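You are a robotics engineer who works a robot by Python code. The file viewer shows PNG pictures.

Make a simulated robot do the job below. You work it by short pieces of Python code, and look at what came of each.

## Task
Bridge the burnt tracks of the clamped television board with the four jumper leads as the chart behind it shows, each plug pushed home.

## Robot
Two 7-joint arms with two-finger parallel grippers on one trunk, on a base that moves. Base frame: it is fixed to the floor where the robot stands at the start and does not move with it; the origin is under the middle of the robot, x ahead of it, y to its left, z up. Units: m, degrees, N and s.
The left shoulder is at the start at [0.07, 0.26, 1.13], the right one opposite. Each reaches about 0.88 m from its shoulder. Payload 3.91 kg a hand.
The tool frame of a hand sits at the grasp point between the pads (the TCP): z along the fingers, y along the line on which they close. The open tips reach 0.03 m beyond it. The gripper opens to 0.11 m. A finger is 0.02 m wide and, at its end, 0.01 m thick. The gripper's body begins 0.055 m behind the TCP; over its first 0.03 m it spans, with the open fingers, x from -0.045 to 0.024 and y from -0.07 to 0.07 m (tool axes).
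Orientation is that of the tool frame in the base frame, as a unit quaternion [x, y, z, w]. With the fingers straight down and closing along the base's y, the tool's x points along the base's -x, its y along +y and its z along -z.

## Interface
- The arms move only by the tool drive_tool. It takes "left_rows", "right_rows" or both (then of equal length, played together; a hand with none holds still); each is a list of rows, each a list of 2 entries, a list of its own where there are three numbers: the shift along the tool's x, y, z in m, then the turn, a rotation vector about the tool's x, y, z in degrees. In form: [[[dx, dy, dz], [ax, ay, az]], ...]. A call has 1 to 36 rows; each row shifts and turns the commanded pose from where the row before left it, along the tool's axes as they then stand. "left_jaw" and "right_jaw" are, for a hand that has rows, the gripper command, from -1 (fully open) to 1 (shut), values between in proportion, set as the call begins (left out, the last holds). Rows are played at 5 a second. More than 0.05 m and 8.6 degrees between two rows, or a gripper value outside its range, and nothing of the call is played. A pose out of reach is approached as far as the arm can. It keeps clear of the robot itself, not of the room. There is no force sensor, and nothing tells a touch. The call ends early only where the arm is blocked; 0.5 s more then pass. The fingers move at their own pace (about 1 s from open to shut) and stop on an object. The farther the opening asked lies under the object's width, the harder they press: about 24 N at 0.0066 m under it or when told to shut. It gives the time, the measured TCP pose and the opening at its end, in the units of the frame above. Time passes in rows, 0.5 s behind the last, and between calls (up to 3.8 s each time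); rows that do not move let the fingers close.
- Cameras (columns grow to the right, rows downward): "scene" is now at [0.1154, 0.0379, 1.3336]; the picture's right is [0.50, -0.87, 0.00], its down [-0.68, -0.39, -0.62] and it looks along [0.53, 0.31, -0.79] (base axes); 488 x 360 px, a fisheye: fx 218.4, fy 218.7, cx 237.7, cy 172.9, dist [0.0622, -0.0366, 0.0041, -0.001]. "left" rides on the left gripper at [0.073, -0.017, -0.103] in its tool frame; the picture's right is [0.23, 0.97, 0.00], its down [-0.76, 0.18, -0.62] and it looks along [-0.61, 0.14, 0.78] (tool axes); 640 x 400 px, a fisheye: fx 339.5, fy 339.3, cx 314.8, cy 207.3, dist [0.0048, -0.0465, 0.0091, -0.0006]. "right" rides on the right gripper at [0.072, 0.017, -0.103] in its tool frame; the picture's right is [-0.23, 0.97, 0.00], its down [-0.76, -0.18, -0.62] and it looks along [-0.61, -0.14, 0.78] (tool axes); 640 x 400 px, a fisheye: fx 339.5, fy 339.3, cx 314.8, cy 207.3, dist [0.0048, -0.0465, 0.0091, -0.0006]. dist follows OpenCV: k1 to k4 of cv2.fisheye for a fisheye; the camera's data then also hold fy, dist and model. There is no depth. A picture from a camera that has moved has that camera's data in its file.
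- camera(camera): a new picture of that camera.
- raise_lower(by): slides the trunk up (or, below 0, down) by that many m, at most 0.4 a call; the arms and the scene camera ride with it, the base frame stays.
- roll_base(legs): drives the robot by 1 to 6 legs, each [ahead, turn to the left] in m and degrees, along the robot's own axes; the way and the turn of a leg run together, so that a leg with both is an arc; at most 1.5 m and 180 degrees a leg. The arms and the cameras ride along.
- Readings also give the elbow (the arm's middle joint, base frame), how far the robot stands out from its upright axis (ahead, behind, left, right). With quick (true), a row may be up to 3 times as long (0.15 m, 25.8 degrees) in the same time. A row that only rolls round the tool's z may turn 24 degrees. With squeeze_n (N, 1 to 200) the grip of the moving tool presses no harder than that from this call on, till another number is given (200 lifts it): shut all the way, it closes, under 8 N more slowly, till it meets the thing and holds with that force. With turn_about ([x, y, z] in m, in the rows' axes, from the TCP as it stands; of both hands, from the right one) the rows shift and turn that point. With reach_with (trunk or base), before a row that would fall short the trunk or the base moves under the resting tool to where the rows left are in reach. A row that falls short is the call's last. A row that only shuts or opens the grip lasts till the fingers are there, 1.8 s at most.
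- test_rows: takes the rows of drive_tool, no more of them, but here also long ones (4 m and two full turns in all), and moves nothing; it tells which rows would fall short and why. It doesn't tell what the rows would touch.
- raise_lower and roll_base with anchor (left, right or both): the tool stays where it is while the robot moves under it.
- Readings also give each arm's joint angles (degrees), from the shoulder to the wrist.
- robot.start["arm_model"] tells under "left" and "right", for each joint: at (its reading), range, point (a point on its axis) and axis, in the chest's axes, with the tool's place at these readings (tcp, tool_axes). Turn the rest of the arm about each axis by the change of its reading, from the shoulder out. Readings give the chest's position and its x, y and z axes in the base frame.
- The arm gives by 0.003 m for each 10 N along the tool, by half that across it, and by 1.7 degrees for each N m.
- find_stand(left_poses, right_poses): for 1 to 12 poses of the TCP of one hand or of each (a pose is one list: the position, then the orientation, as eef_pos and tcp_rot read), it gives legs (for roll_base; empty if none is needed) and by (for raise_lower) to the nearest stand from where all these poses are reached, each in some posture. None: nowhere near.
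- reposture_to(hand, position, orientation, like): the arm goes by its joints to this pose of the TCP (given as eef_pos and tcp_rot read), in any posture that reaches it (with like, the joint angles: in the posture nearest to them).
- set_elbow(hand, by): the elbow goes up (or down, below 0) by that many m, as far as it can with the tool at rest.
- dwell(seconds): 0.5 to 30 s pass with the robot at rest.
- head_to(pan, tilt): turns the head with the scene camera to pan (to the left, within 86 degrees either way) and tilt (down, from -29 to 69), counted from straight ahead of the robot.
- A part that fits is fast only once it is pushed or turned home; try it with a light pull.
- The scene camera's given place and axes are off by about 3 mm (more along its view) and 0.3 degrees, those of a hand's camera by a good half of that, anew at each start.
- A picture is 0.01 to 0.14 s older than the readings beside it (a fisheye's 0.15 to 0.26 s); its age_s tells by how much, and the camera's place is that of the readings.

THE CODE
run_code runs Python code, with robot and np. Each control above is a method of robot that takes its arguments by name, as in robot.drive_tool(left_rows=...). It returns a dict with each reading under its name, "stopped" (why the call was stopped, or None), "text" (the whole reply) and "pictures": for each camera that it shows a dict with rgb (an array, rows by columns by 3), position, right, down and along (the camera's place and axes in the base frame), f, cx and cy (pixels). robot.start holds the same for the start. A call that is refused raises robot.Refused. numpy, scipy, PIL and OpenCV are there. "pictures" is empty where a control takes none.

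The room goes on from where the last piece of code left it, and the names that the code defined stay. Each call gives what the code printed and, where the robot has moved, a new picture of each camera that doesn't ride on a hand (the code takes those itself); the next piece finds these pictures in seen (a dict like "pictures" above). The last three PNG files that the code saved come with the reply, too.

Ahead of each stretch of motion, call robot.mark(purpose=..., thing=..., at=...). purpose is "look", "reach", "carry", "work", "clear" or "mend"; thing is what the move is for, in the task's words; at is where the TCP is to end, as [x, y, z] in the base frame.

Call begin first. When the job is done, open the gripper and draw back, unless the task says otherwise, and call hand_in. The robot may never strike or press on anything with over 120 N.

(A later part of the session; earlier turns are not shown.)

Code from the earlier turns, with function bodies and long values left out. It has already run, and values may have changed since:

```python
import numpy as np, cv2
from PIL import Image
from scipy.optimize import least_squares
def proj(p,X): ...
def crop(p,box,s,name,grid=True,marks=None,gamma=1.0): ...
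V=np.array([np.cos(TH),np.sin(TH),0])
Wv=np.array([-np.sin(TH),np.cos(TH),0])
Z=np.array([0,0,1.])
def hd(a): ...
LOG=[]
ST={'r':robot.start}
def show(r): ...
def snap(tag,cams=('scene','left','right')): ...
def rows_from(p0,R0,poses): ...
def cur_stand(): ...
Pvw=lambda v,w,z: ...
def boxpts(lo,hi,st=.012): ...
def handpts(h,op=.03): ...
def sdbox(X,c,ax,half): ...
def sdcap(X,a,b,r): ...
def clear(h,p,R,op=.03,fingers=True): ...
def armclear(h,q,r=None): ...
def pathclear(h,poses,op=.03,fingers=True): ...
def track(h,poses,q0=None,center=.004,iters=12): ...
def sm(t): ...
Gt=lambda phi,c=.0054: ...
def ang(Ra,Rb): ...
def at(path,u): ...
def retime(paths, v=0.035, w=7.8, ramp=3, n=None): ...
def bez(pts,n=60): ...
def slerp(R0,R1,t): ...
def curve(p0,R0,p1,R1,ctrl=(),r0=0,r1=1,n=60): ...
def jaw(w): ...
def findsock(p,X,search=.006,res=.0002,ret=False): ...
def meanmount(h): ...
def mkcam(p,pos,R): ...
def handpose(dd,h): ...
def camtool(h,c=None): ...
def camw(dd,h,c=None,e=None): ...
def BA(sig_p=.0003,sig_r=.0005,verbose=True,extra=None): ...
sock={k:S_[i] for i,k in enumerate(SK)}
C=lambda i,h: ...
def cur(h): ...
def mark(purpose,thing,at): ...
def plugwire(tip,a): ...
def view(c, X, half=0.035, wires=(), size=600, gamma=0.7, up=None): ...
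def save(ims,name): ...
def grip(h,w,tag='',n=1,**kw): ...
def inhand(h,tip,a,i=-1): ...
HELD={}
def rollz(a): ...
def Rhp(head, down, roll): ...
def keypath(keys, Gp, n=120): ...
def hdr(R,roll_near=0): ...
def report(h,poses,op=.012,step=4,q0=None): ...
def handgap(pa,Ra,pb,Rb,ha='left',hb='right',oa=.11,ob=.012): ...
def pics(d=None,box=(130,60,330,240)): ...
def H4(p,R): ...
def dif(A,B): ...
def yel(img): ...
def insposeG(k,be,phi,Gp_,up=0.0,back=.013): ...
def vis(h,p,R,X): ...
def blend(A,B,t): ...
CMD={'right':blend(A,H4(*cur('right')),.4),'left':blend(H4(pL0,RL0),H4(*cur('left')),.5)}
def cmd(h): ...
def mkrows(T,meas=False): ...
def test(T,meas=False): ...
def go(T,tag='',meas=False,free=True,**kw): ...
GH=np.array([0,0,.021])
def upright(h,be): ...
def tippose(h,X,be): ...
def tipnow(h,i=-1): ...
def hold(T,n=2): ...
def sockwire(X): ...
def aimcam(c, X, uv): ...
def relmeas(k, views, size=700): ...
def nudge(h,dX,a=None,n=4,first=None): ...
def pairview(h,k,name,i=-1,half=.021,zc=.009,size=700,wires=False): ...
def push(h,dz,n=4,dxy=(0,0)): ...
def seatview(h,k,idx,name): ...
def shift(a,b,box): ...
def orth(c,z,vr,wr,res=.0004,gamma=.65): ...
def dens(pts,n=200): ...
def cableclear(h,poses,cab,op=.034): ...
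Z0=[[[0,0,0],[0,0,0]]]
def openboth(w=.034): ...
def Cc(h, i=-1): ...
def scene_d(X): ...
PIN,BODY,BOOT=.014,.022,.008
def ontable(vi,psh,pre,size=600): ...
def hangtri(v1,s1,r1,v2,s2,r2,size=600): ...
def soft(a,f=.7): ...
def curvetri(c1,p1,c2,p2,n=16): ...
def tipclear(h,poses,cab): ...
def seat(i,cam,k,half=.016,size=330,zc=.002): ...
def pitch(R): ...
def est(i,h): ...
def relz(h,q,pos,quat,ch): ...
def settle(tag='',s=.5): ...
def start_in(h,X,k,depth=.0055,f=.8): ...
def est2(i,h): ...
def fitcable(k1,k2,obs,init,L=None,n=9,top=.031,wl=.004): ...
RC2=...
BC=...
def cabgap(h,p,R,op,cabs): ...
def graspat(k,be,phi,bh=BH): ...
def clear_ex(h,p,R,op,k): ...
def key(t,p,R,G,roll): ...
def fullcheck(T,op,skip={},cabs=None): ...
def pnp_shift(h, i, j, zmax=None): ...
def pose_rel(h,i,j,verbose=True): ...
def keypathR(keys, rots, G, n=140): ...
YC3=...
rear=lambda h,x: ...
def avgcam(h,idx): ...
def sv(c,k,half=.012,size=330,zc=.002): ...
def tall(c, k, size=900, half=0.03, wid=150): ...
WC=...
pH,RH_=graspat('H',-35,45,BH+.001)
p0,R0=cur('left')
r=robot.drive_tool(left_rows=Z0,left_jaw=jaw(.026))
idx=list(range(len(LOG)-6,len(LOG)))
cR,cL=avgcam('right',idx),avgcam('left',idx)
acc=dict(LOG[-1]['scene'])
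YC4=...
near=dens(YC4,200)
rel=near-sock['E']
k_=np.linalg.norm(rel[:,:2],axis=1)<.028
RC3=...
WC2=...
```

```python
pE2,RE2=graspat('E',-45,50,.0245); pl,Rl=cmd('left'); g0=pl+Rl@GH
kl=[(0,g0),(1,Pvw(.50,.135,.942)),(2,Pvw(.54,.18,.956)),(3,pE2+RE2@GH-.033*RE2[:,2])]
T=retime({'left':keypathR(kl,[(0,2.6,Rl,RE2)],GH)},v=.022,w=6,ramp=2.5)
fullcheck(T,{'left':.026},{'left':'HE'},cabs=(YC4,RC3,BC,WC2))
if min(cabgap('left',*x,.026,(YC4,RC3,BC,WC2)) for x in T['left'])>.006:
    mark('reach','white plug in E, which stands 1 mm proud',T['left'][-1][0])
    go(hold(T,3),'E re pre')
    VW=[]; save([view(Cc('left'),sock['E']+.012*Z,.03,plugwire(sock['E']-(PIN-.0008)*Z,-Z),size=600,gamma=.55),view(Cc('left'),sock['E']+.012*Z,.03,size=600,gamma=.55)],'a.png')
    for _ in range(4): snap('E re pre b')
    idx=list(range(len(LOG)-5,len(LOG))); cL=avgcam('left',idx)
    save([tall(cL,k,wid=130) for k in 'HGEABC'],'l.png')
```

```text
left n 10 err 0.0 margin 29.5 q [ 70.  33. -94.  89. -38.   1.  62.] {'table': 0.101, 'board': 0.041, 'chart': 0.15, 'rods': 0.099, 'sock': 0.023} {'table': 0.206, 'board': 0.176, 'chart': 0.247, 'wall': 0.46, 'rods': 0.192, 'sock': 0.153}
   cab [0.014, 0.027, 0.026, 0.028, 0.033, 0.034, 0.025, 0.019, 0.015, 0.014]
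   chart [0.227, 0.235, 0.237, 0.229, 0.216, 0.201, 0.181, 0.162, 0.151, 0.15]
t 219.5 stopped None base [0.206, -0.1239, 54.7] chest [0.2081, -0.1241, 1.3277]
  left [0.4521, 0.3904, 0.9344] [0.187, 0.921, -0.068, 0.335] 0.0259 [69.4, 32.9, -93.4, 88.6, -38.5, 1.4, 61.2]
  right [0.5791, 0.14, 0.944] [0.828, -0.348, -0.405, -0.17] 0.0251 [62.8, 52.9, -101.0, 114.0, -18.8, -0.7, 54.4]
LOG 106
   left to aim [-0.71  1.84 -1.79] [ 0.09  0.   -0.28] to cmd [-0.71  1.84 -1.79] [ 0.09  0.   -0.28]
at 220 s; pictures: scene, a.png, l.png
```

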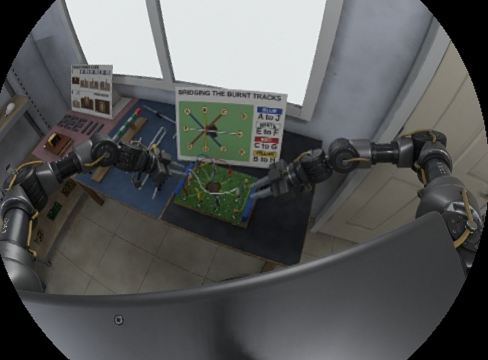

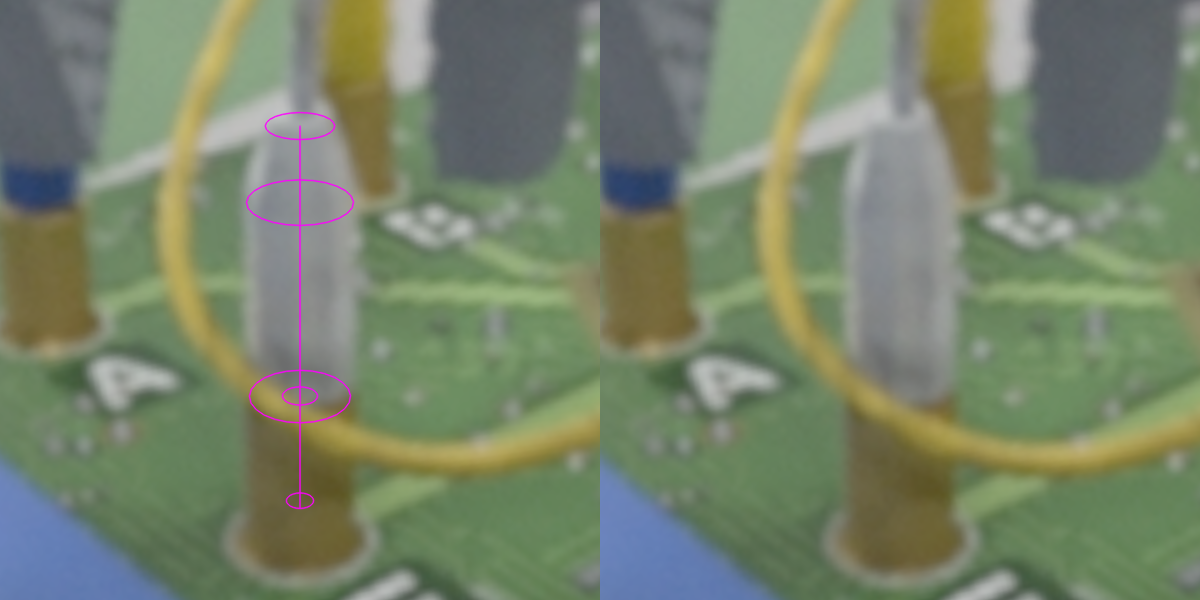

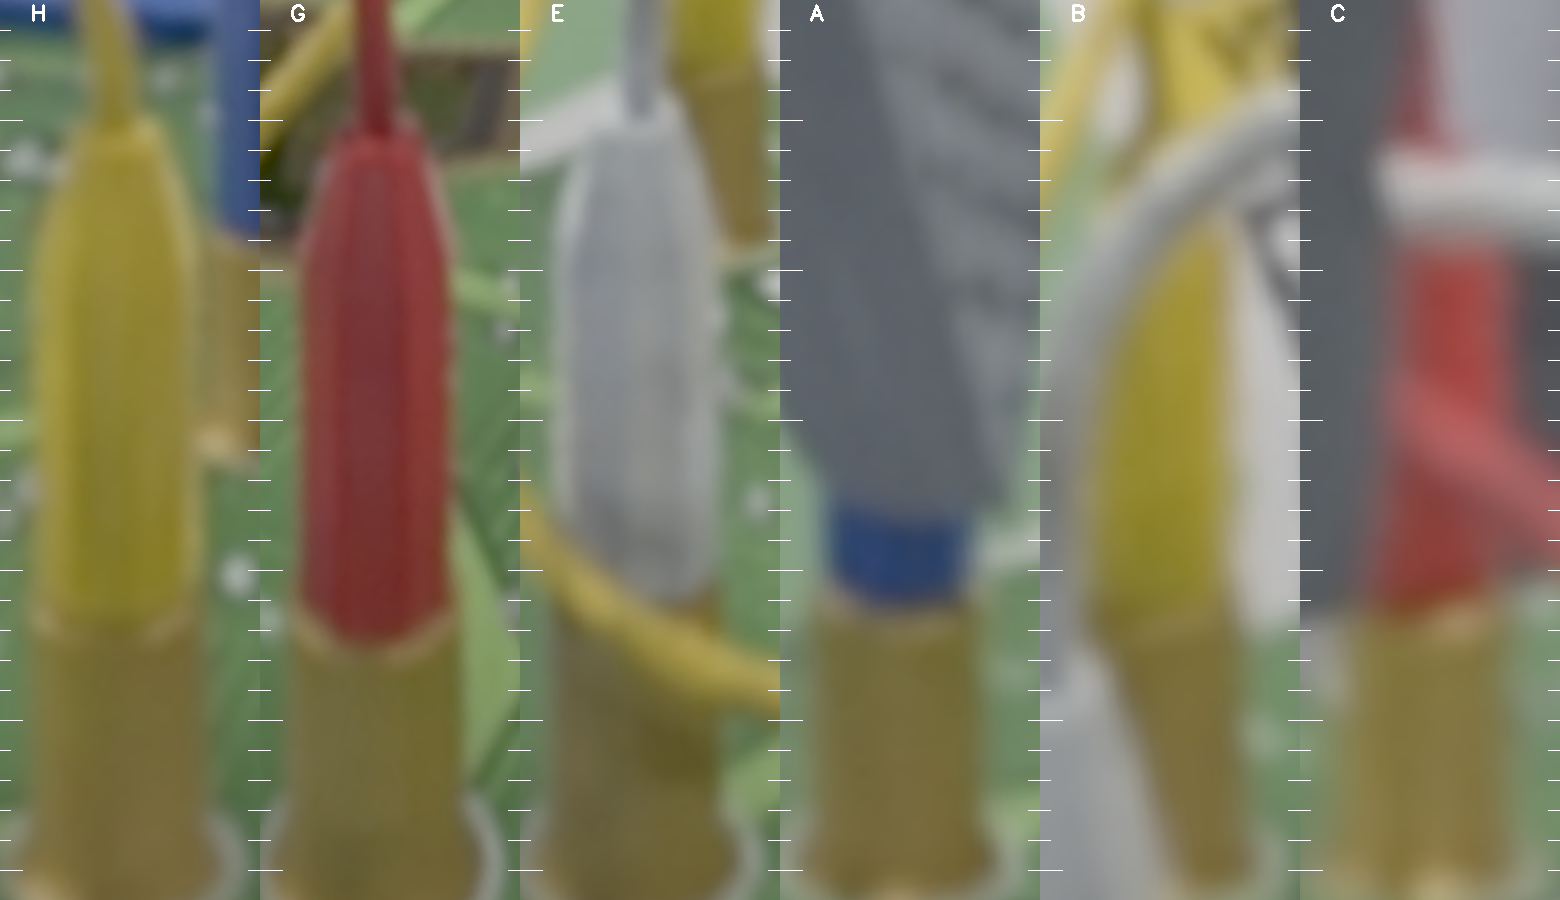

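```python
pE3=pE2+.0002*hd(-45+22.3-90)
T=retime({'left':curve(*cmd('left'),pE3,RE2)},n=4,ramp=1.5)
mark('reach','white plug in E',pE3)
go(hold(T,2),'E re at',left_jaw=jaw(.02)); iE=len(LOG)-1
VW=[]; save([view(Cc('left'),sock['E']+.012*Z,.03,plugwire(pE3+RE2@GH-(.0245-.001+PIN)*Z,-Z),size=600,gamma=.55),view(C(-1,'right'),sock['E']+.012*Z,.03,size=600,gamma=.55)],'a.png')
```

```text
t 220.8 stopped None base [0.206, -0.1239, 54.7] chest [0.2081, -0.1243, 1.3266]
  left [0.4714, 0.3838, 0.9101] [0.187, 0.921, -0.068, 0.335] 0.0206 [68.2, 29.1, -95.5, 84.2, -35.8, 1.6, 60.4]
  right [0.579, 0.14, 0.9442] [0.828, -0.348, -0.405, -0.17] 0.0251 [63.0, 53.0, -101.0, 114.2, -18.9, -0.7, 54.6]
LOG 111
   left to aim [-1.33  1.52  0.24] [ 0.01 -0.   -0.16] to cmd [-1.33  1.52  0.24] [ 0.01 -0.   -0.16]
at 221 s; pictures: scene, a.png
```

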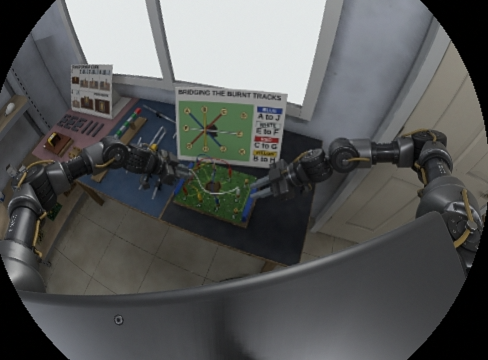

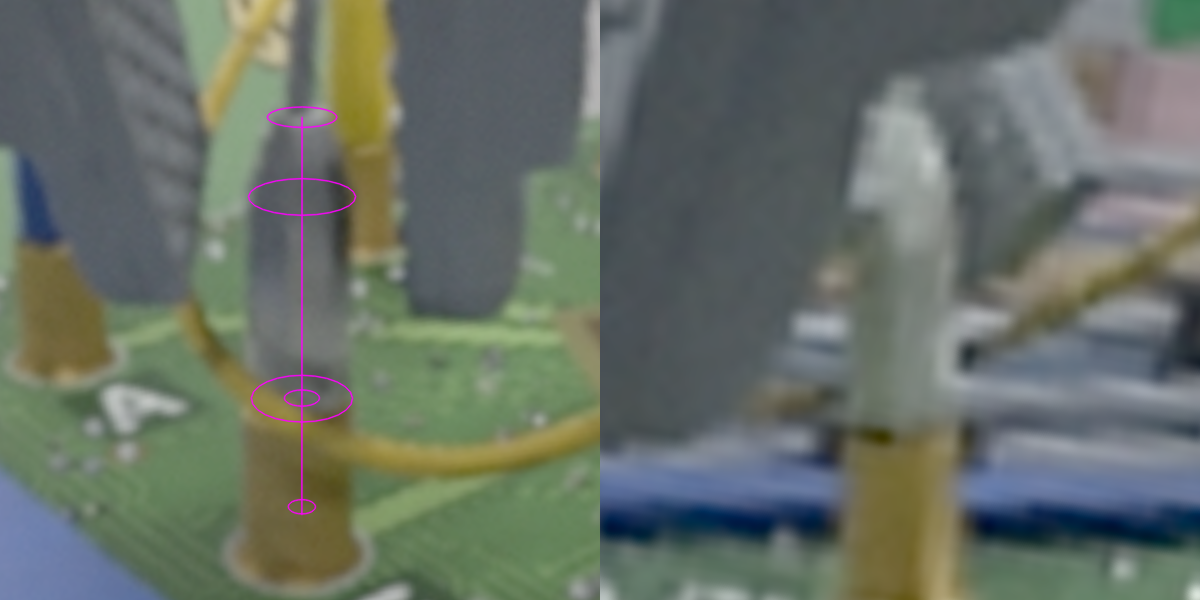

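```python
HELD['left']=(GH+RE2.T@(-(.0235+PIN)*Z),RE2.T@-Z)
grip('left',0,'E re closed',n=2); pose_rel('left',iE,len(LOG)-1)
if .008<ST['r']['left_gripper_width']<.0105:
    mark('work','press white plug E home and try it with a light pull',cur('left')[0]-.001*Z)
    go(hold({'left':push('left',.0085,4)},3),'E re in',meas=True); i7=len(LOG)-1; pose_rel('left',iE,i7); print(est2(iE,'left'),est2(-1,'left'))
VW=[]; seatview('left','E',list(range(iE,len(LOG))),'a.png')
```

```text
t 221.8 stopped None base [0.206, -0.1239, 54.7] chest [0.2081, -0.1244, 1.3266]
  left [0.4716, 0.3834, 0.9099] [0.187, 0.921, -0.069, 0.334] 0.0097 [68.1, 29.1, -95.5, 84.2, -35.9, 1.4, 60.6]
  right [0.579, 0.1399, 0.944] [0.828, -0.348, -0.405, -0.17] 0.0251 [62.9, 53.0, -101.0, 114.2, -18.9, -0.7, 54.6]
LOG 112
left 111 112 E re closed n 125 fwd,left,up mm [ 0.08  0.17 -0.47] rot roll,pitch,yaw [ 0.02 -0.04  0.28] res 0.13
t 223.3 stopped None base [0.206, -0.1239, 54.7] chest [0.2076, -0.1262, 1.3262]
  left [0.4717, 0.383, 0.9087] [0.185, 0.92, -0.068, 0.34] 0.0097 [67.6, 29.0, -95.3, 83.6, -35.3, 1.8, 60.0]
  right [0.5786, 0.1398, 0.9428] [0.828, -0.348, -0.405, -0.171] 0.0251 [62.9, 53.0, -101.0, 114.2, -18.9, -0.7, 54.5]
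LOG 113
   left to aim [ 0.31 -0.44  6.78] [-0.15 -0.62  0.11] to cmd [0.22 0.22 7.09] [-0.13 -0.51  0.05]
left 111 113 E re in n 121 fwd,left,up mm [-0.02  0.29 -1.96] rot roll,pitch,yaw [ 0.18 -0.56  0.32] res 0.15
p 49.99 (50.00 50.02 49.95) z 911.0 (911.5 910.1 911.4) p 49.49 (49.48 49.44 49.54) z 909.0 (909.9 908.7 908.4)
at 223 s; pictures: scene, a.png
```

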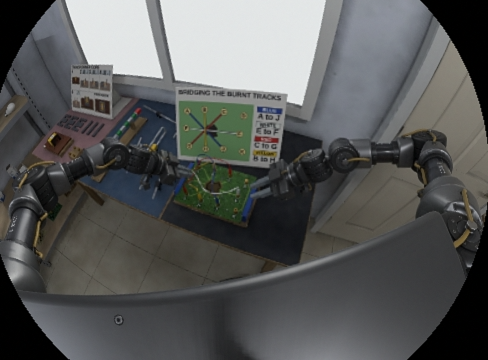

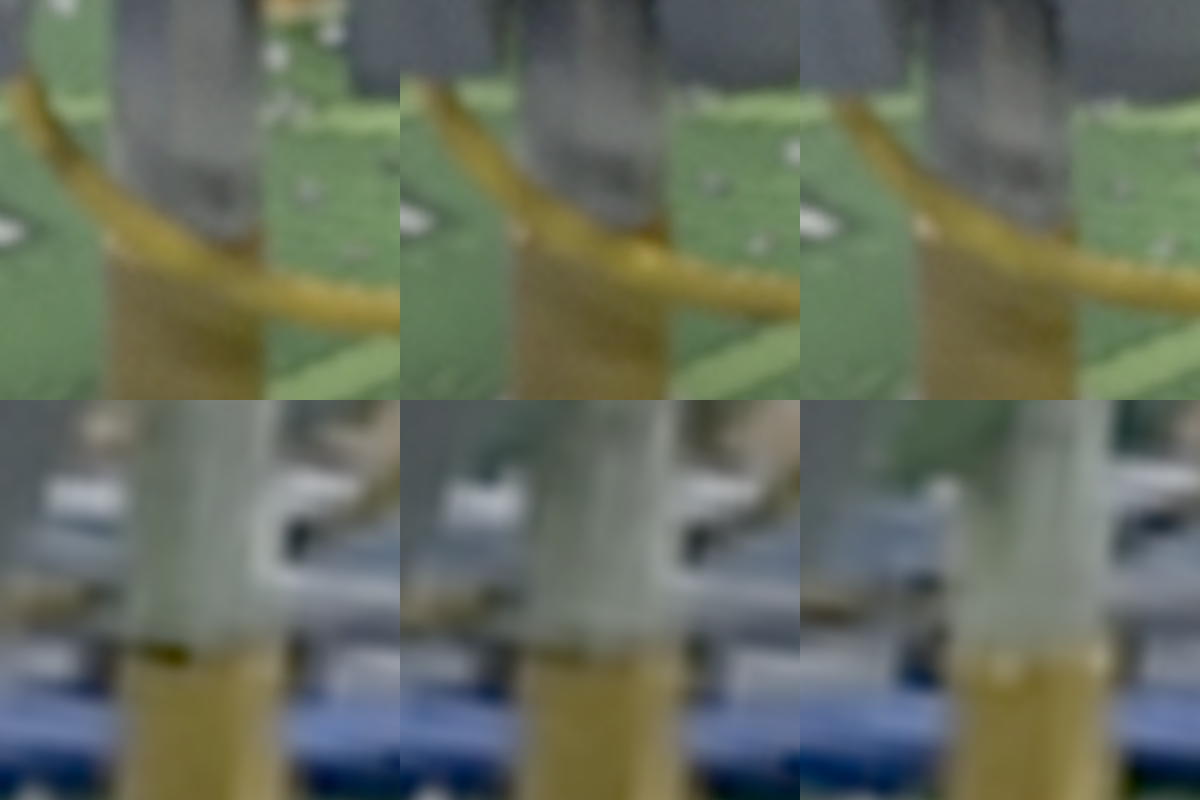

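```python
go(hold({'left':push('left',-.0095,4)},4),'E re pull',meas=True); pose_rel('left',iE,i7+1); pose_rel('left',i7,i7+1); print(est2(-1,'left'))
VW=[]; seatview('left','E',[iE+1,i7,i7+1],'a.png')
```

```text
t 225.0 stopped None base [0.206, -0.1239, 54.7] chest [0.2095, -0.1239, 1.3264]
  left [0.4715, 0.3823, 0.9101] [0.185, 0.922, -0.068, 0.333] 0.0097 [68.0, 28.9, -95.2, 84.1, -36.3, 1.3, 60.6]
  right [0.5802, 0.1418, 0.9432] [0.828, -0.349, -0.405, -0.171] 0.0251 [63.0, 53.0, -101.0, 114.2, -18.9, -0.7, 54.6]
LOG 114
   left to aim [ 0.55  0.68 -7.87] [ 0.09  0.78 -0.03] to cmd [ 0.68  0.92 -0.78] [-0.04  0.27  0.02]
left 111 114 E re pull n 124 fwd,left,up mm [ 0.51  0.45 -1.47] rot roll,pitch,yaw [-0.1   0.21  0.24] res 0.13
left 113 114 E re pull n 107 fwd,left,up mm [0.36 0.23 0.6 ] rot roll,pitch,yaw [-0.26  0.81 -0.04] res 0.15
p 50.26 (50.24 50.26 50.28) z 910.4 (911.5 910.1 909.6)
at 225 s; pictures: scene, a.png
```

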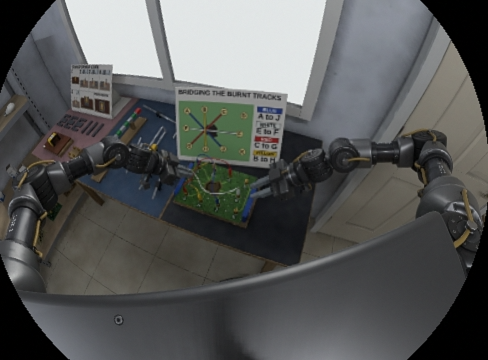

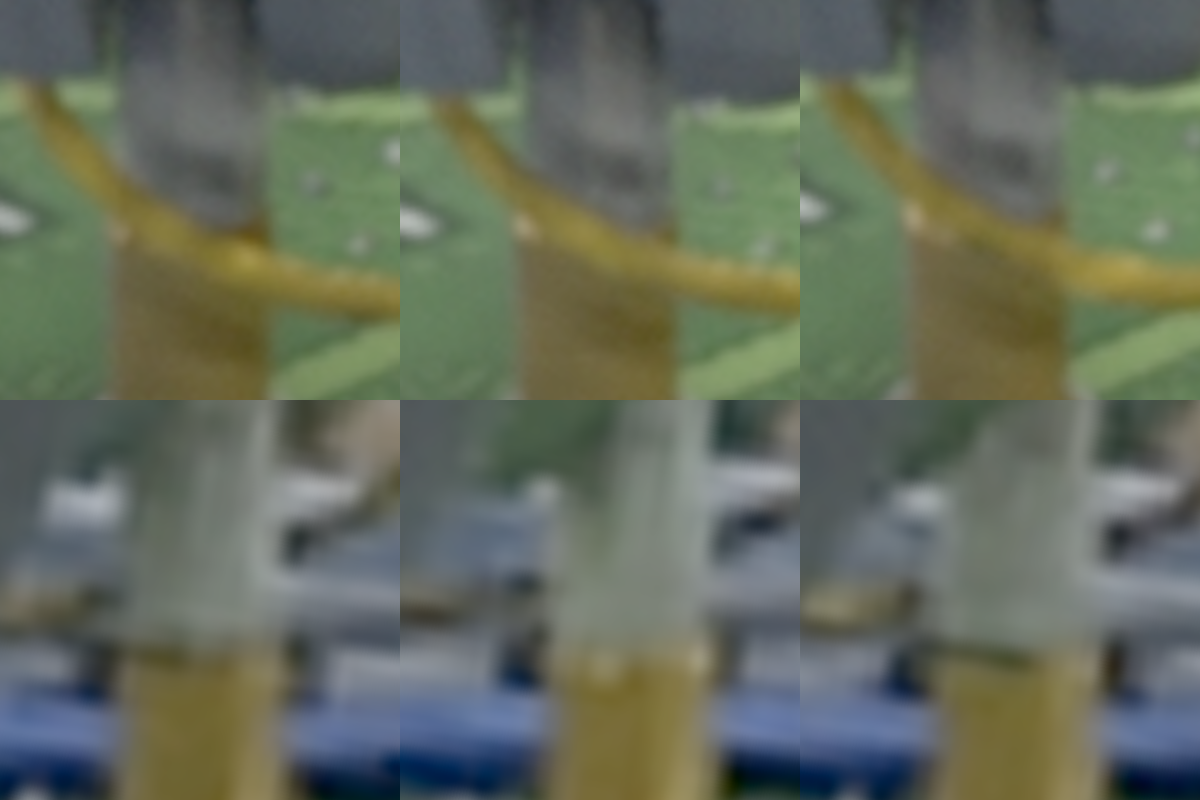

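```python
def jv(i,h,k,half=.009,size=300):
    c=C(i,h) if isinstance(i,int) else avgcam(h,list(i)); im=view(c,sock[k]+.0005*Z,half,size=size,gamma=.55); dv=c['position']-sock[k]
    cv2.putText(im,'%s %s%s el%.0f d%.0f'%(k,h[0],i if isinstance(i,int) else i[0],np.degrees(np.arcsin(dv[2]/np.linalg.norm(dv))),np.linalg.norm(dv)*1000),(4,16),0,.5,(255,255,255),1); return im
VW=[]
Image.fromarray(np.vstack([np.hstack([jv(49,'left','A'),jv(50,'left','A'),jv(range(106,111),'left','A'),jv(65,'left','A'),jv(range(79,85),'left','A')]),
 np.hstack([jv(49,'right','A'),jv(50,'right','A'),jv(51,'right','A'),jv(range(56,66),'right','A'),jv(range(100,106),'right','A')]),
 np.hstack([jv(49,'right','J'),jv(50,'right','J'),jv(range(56,66),'right','J'),jv(range(100,106),'right','J'),jv(range(100,106),'left','J')]),
 np.hstack([jv(range(56,66),'right','B'),jv(range(56,66),'right','C'),jv(range(56,66),'right','G'),jv(range(100,106),'right','F'),jv(range(106,111),'left','H')])])).save('a.png')
```

```text
at 225 s; pictures: a.png
```

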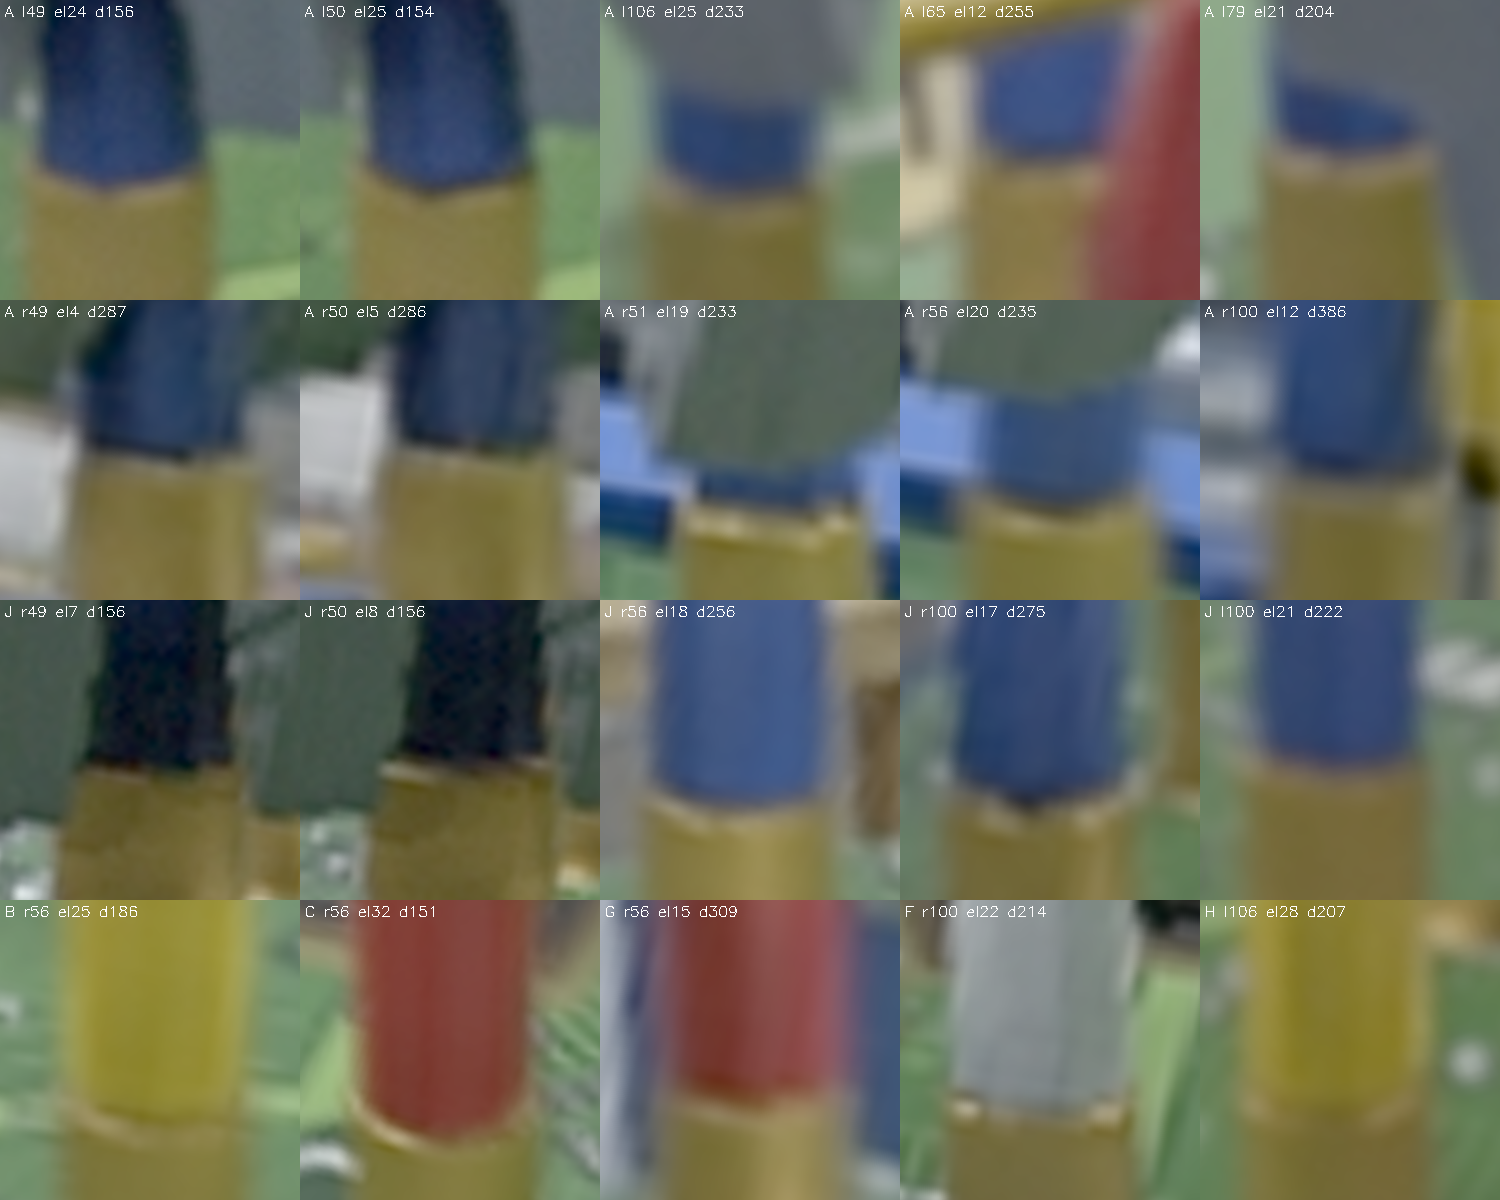

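```python
def strip(c,k):
    im=tall(c,k,size=600,half=.03,wid=75); return im
cR=avgcam('right',list(range(100,115)))
r1=np.hstack([strip(C(i,'left'),k) for i in (52,54,58,62,65) for k in 'AB'])
r2=np.hstack([strip(cR,k) for k in 'ABCFJGH']+[strip(avgcam('right',list(range(86,92))),k) for k in 'AEH'])
Image.fromarray(np.vstack([r1,r2])).save('a.png')
```

```text
at 225 s; pictures: a.png
```

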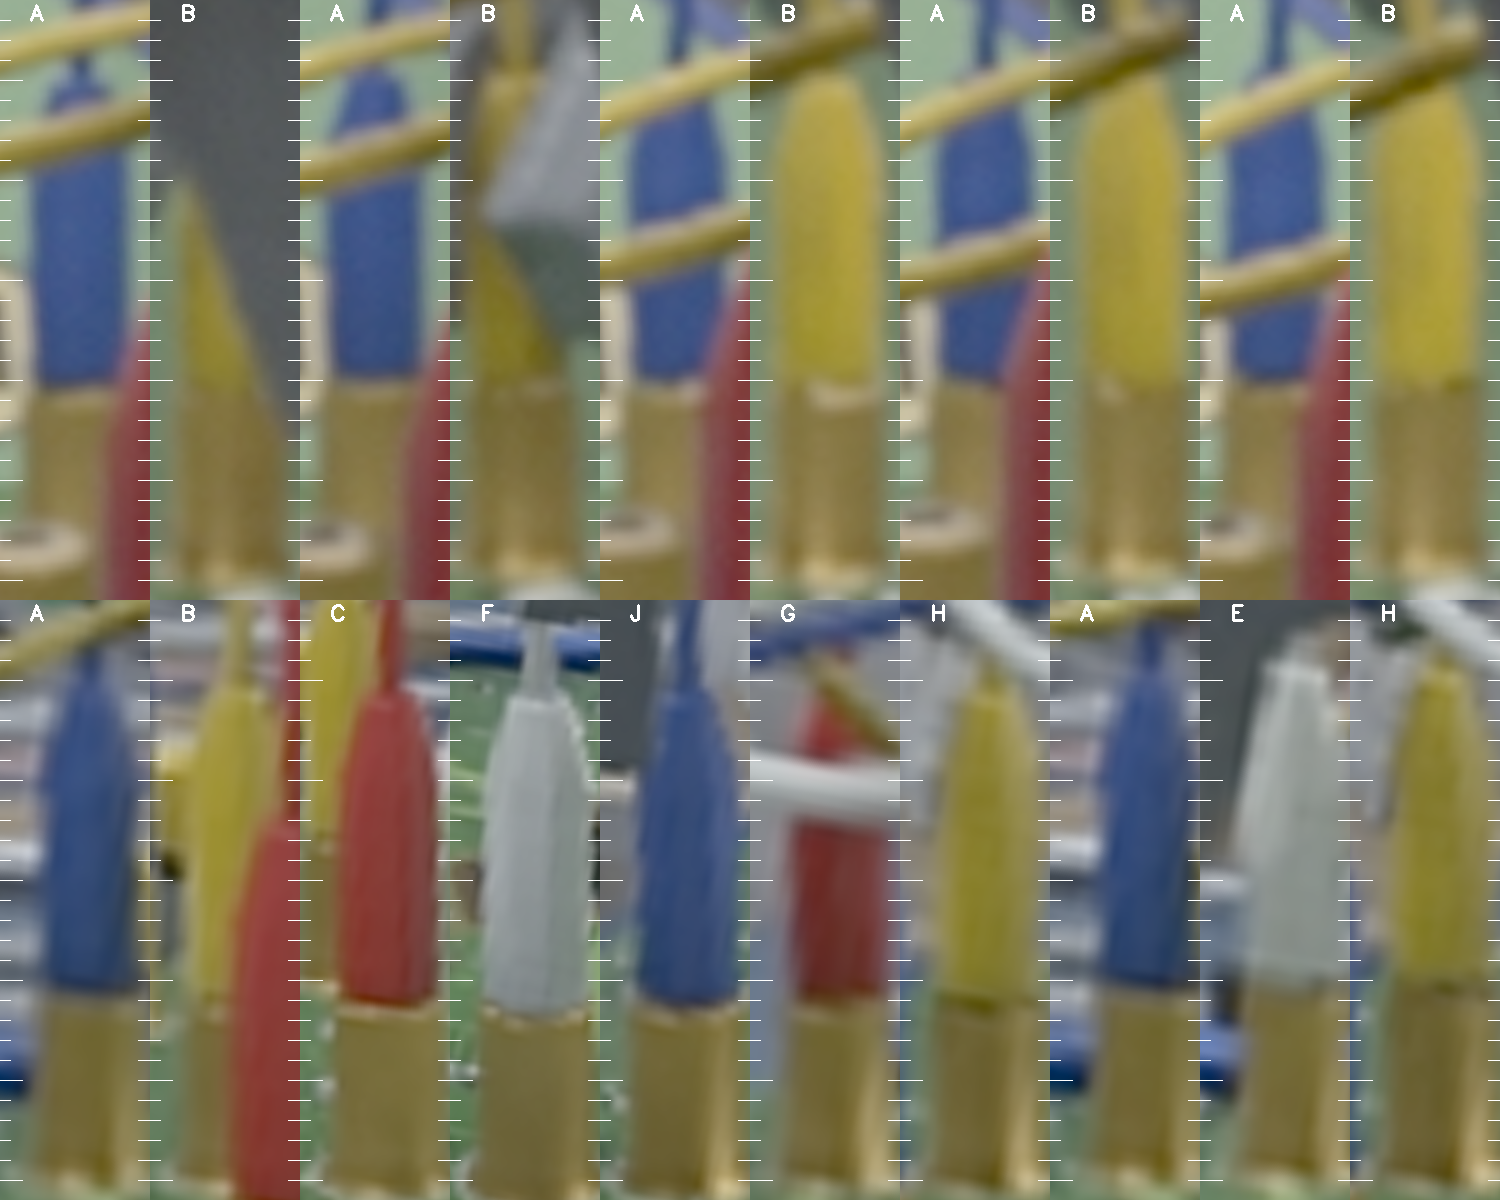

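```python
go(hold({'left':push('left',-.0012,1)},3),'E re pull2',meas=True); n=len(LOG)-1; pose_rel('left',iE,n); pose_rel('left',n-1,n); print(est2(-1,'left'))
VW=[]; seatview('left','E',[i7,n-1,n],'a.png')
```

```text
t 225.9 stopped None base [0.206, -0.1239, 54.7] chest [0.2093, -0.124, 1.3264]
  left [0.4719, 0.3827, 0.9109] [0.185, 0.922, -0.068, 0.333] 0.0097 [68.2, 28.9, -95.2, 84.2, -36.5, 1.3, 60.8]
  right [0.5799, 0.1417, 0.9431] [0.828, -0.348, -0.405, -0.17] 0.0251 [63.0, 53.0, -101.0, 114.2, -18.9, -0.7, 54.6]
LOG 115
   left to aim [ 0.64  0.08 -0.11] [ 0.    0.1  -0.01] to cmd [ 1.32  1.   -0.89] [-0.04  0.37  0.  ]
left 111 115 E re pull2 n 124 fwd,left,up mm [0.61 0.51 0.16] rot roll,pitch,yaw [-0.16  0.29  0.2 ] res 0.14
left 114 115 E re pull2 n 119 fwd,left,up mm [0.23 0.04 1.59] rot roll,pitch,yaw [-0.07  0.06 -0.08] res 0.14
p 50.32 (50.33 50.26 50.37) z 911.5 (912.6 910.9 911.1)
at 226 s; pictures: scene, a.png
```

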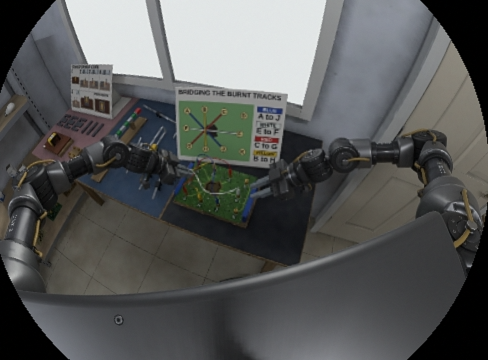

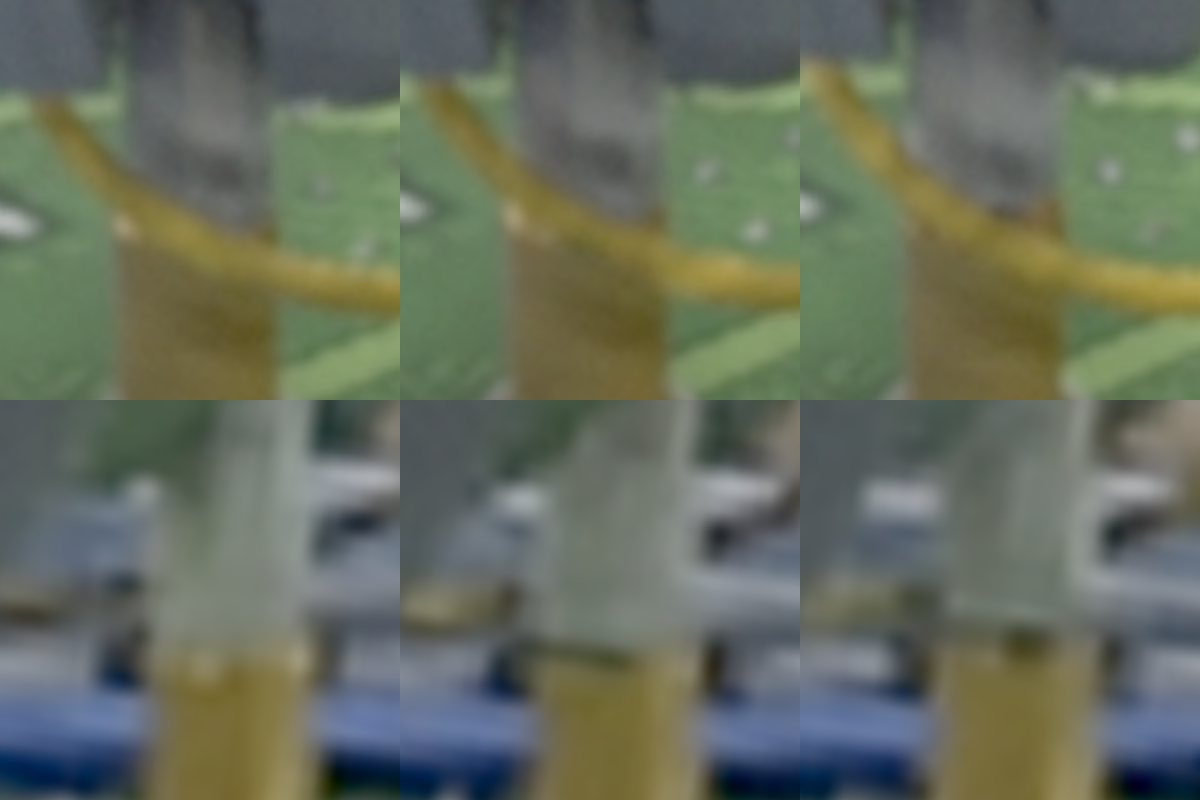

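```python
p1,R1=cur('left'); up=[(p1+Z*z_*.001,R1) for z_ in (3,9,17,27,38,48,56,60,61)]
print([cabgap('left',*x,.011,[RC3,BC]) for x in up])
mark('mend','white plug E: lift well clear to press it home again',up[-1][0])
go(hold({'left':up},4),'E lifted',meas=True)
VW=[]; save([view(C(-1,'left'),sock['E']+.004*Z,.025,size=600,gamma=.55),view(C(-1,'right'),sock['E']+.004*Z,.025,size=600,gamma=.55)],'a.png')
Image.fromarray((255*(LOG[-1]['left']['rgb']/255.)**.7).astype(np.uint8)).resize((1280,800),Image.LANCZOS).save('l.png')
```

```text
[0.018, 0.018, 0.015, 0.011, 0.009, 0.014, 0.02, 0.023, 0.024]
t 228.6 stopped None base [0.206, -0.1239, 54.7] chest [0.2088, -0.1248, 1.326]
  left [0.4707, 0.3827, 0.9733] [0.186, 0.921, -0.067, 0.335] 0.0097 [73.1, 31.5, -91.9, 91.6, -42.0, 0.2, 66.6]
  right [0.5799, 0.1413, 0.9432] [0.828, -0.348, -0.405, -0.17] 0.0251 [63.0, 53.0, -101.0, 114.2, -18.9, -0.7, 54.6]
LOG 116
   left to aim [-1.65 -0.72  0.85] [-0.04 -0.4   0.05] to cmd [ 0.07  0.32 -0.03] [-0.08 -0.03  0.05]
at 229 s; pictures: scene, a.png, l.png
```

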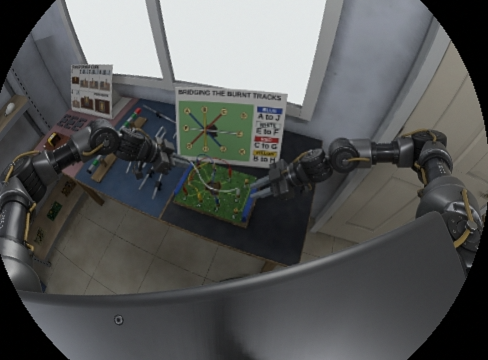

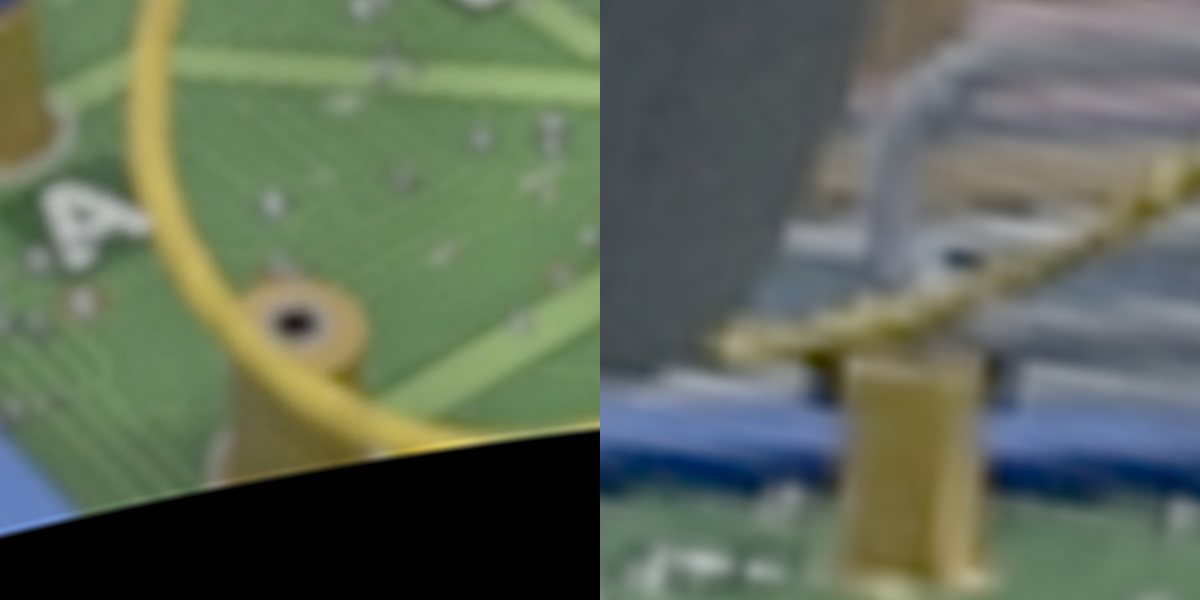

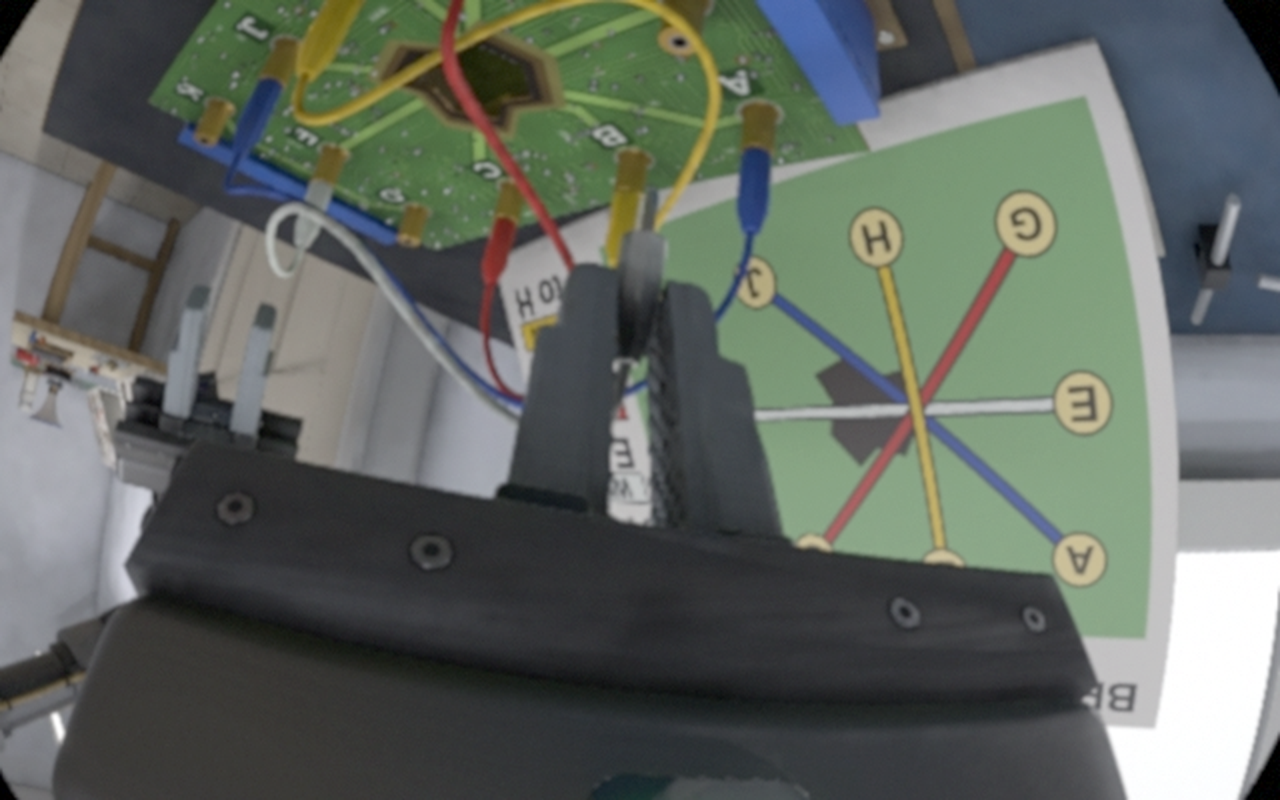

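```python
p1,R1=cur('left'); dn=[(p1-Z*z_*.001,R1) for z_ in (2,9,19,30,39,45,48)]
mark('carry','white plug to socket E',dn[-1][0])
go(hold({'left':dn},3),'E low',meas=True); i8=len(LOG)-1
VW=[]; pairview('left','E','l.png'); pose_rel('left',iE+1,i8)
```

```text
t 230.7 stopped None base [0.206, -0.1239, 54.7] chest [0.2079, -0.1247, 1.3275]
  left [0.4726, 0.3834, 0.9255] [0.186, 0.921, -0.067, 0.335] 0.0097 [69.0, 29.7, -94.3, 85.8, -37.5, 1.0, 61.6]
  right [0.5799, 0.1413, 0.9432] [0.828, -0.348, -0.405, -0.17] 0.0251 [62.8, 52.9, -101.0, 114.1, -18.8, -0.7, 54.4]
LOG 117
   left to aim [-0.21  1.86 -1.27] [-0.01  0.09 -0.11] to cmd [-0.12  2.11 -1.31] [-0.09  0.06 -0.06]
left 112 117 E low n 113 fwd,left,up mm [-0.2   1.06 14.79] rot roll,pitch,yaw [ 0.02  0.01 -0.02] res 0.16
at 231 s; pictures: scene, l.png
```

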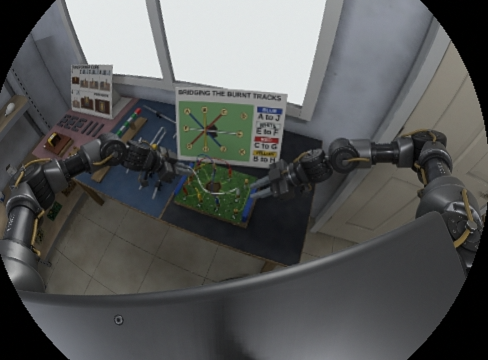

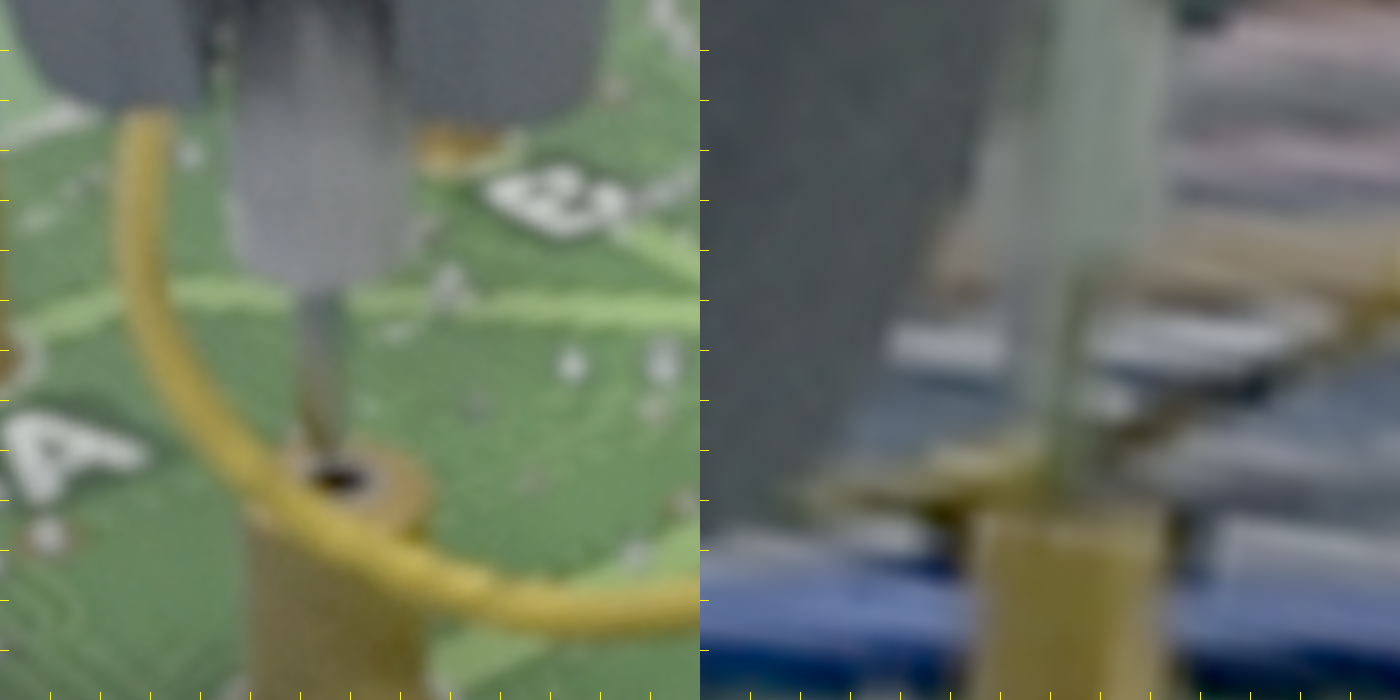

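```python
c1,b1=VW[0]; c1=aimcam(c1,sock['E'],b1(336,480)); o1=[b1(*q) for q in [(142,200),(150,320),(190,405),(250,472),(320,522),(400,566),(500,600)]]
c3,b3=VW[1]; c3=aimcam(c3,sock['E'],b3(372,518)); o3=[b3(*q) for q in [(130,497),(250,490),(340,468),(440,432),(560,370),(660,325)]]
view(C(116,'left'),sock['E']+.004*Z,.025,size=600); c2,b2=VW[-1]; c2=aimcam(c2,sock['E'],b2(296,323)); o2=[b2(*q) for q in [(150,100),(160,200),(200,290),(255,355),(320,402),(400,435)]]
def segd(P_,q):
    a=P_[:-1];b_=P_[1:]-a; t=np.clip(((q[:,None]-a)*b_).sum(2)/((b_*b_).sum(1)+1e-12),0,1); return np.linalg.norm(q[:,None]-a-t[...,None]*b_,axis=2).min(1)
s=np.linspace(-.04,.04,80); crv=lambda x: sock['E']+np.outer(s,V)+np.outer(np.polyval(x[:4],s/.02)*.001,Wv)+np.outer(np.polyval(x[4:],s/.02)*.001,Z)
o=least_squares(lambda x:np.concatenate([segd(proj(c,crv(x)),np.array(q)) for c,q in ((c1,o1),(c2,o2),(c3,o3))]+[x[[0,4]]*.2]),[0,-5,3,7,0,3,5,3]); Y_=crv(o.x)-sock['E']; rad=np.linalg.norm(Y_[:,:2],axis=1); k_=rad.argmin()
print('nearest radial mm',(rad[k_]*1000).round(1),'height',(Y_[k_,2]*1000).round(1),'res',np.abs(o.fun).max().round(2))
X=sock['E']+.0008*hd(-45+22.3+90)-.0002*hd(-45+22.3)+.0018*Z
T={'left':start_in('left',X,'E',f=.8)}
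mark('work','white plug into socket E',T['left'][-1][0])
go(hold(T,2),'E in1',meas=True)
VW=[]; pairview('left','E','l.png'); pose_rel('left',iE+1,len(LOG)-1)
```

```text
nearest radial mm 6.5 height 2.4 res 0.54
t 232.2 stopped None base [0.206, -0.1239, 54.7] chest [0.208, -0.1247, 1.3275]
  left [0.4714, 0.3827, 0.9192] [0.186, 0.921, -0.066, 0.336] 0.0097 [68.2, 29.6, -94.4, 85.4, -36.7, 0.7, 60.9]
  right [0.58, 0.1413, 0.9431] [0.828, -0.348, -0.405, -0.17] 0.0251 [62.8, 52.9, -101.0, 114.0, -18.8, -0.7, 54.4]
LOG 118
   left to aim [ 0.16 -2.44  1.38] [ 0.2  -0.14  0.14] to cmd [ 0.03 -0.34  0.07] [ 0.11 -0.08  0.08]
left 112 118 E in1 n 119 fwd,left,up mm [ 0.24 -0.03  9.24] rot roll,pitch,yaw [ 0.32 -0.15  0.13] res 0.14
at 232 s; pictures: scene, l.png
```

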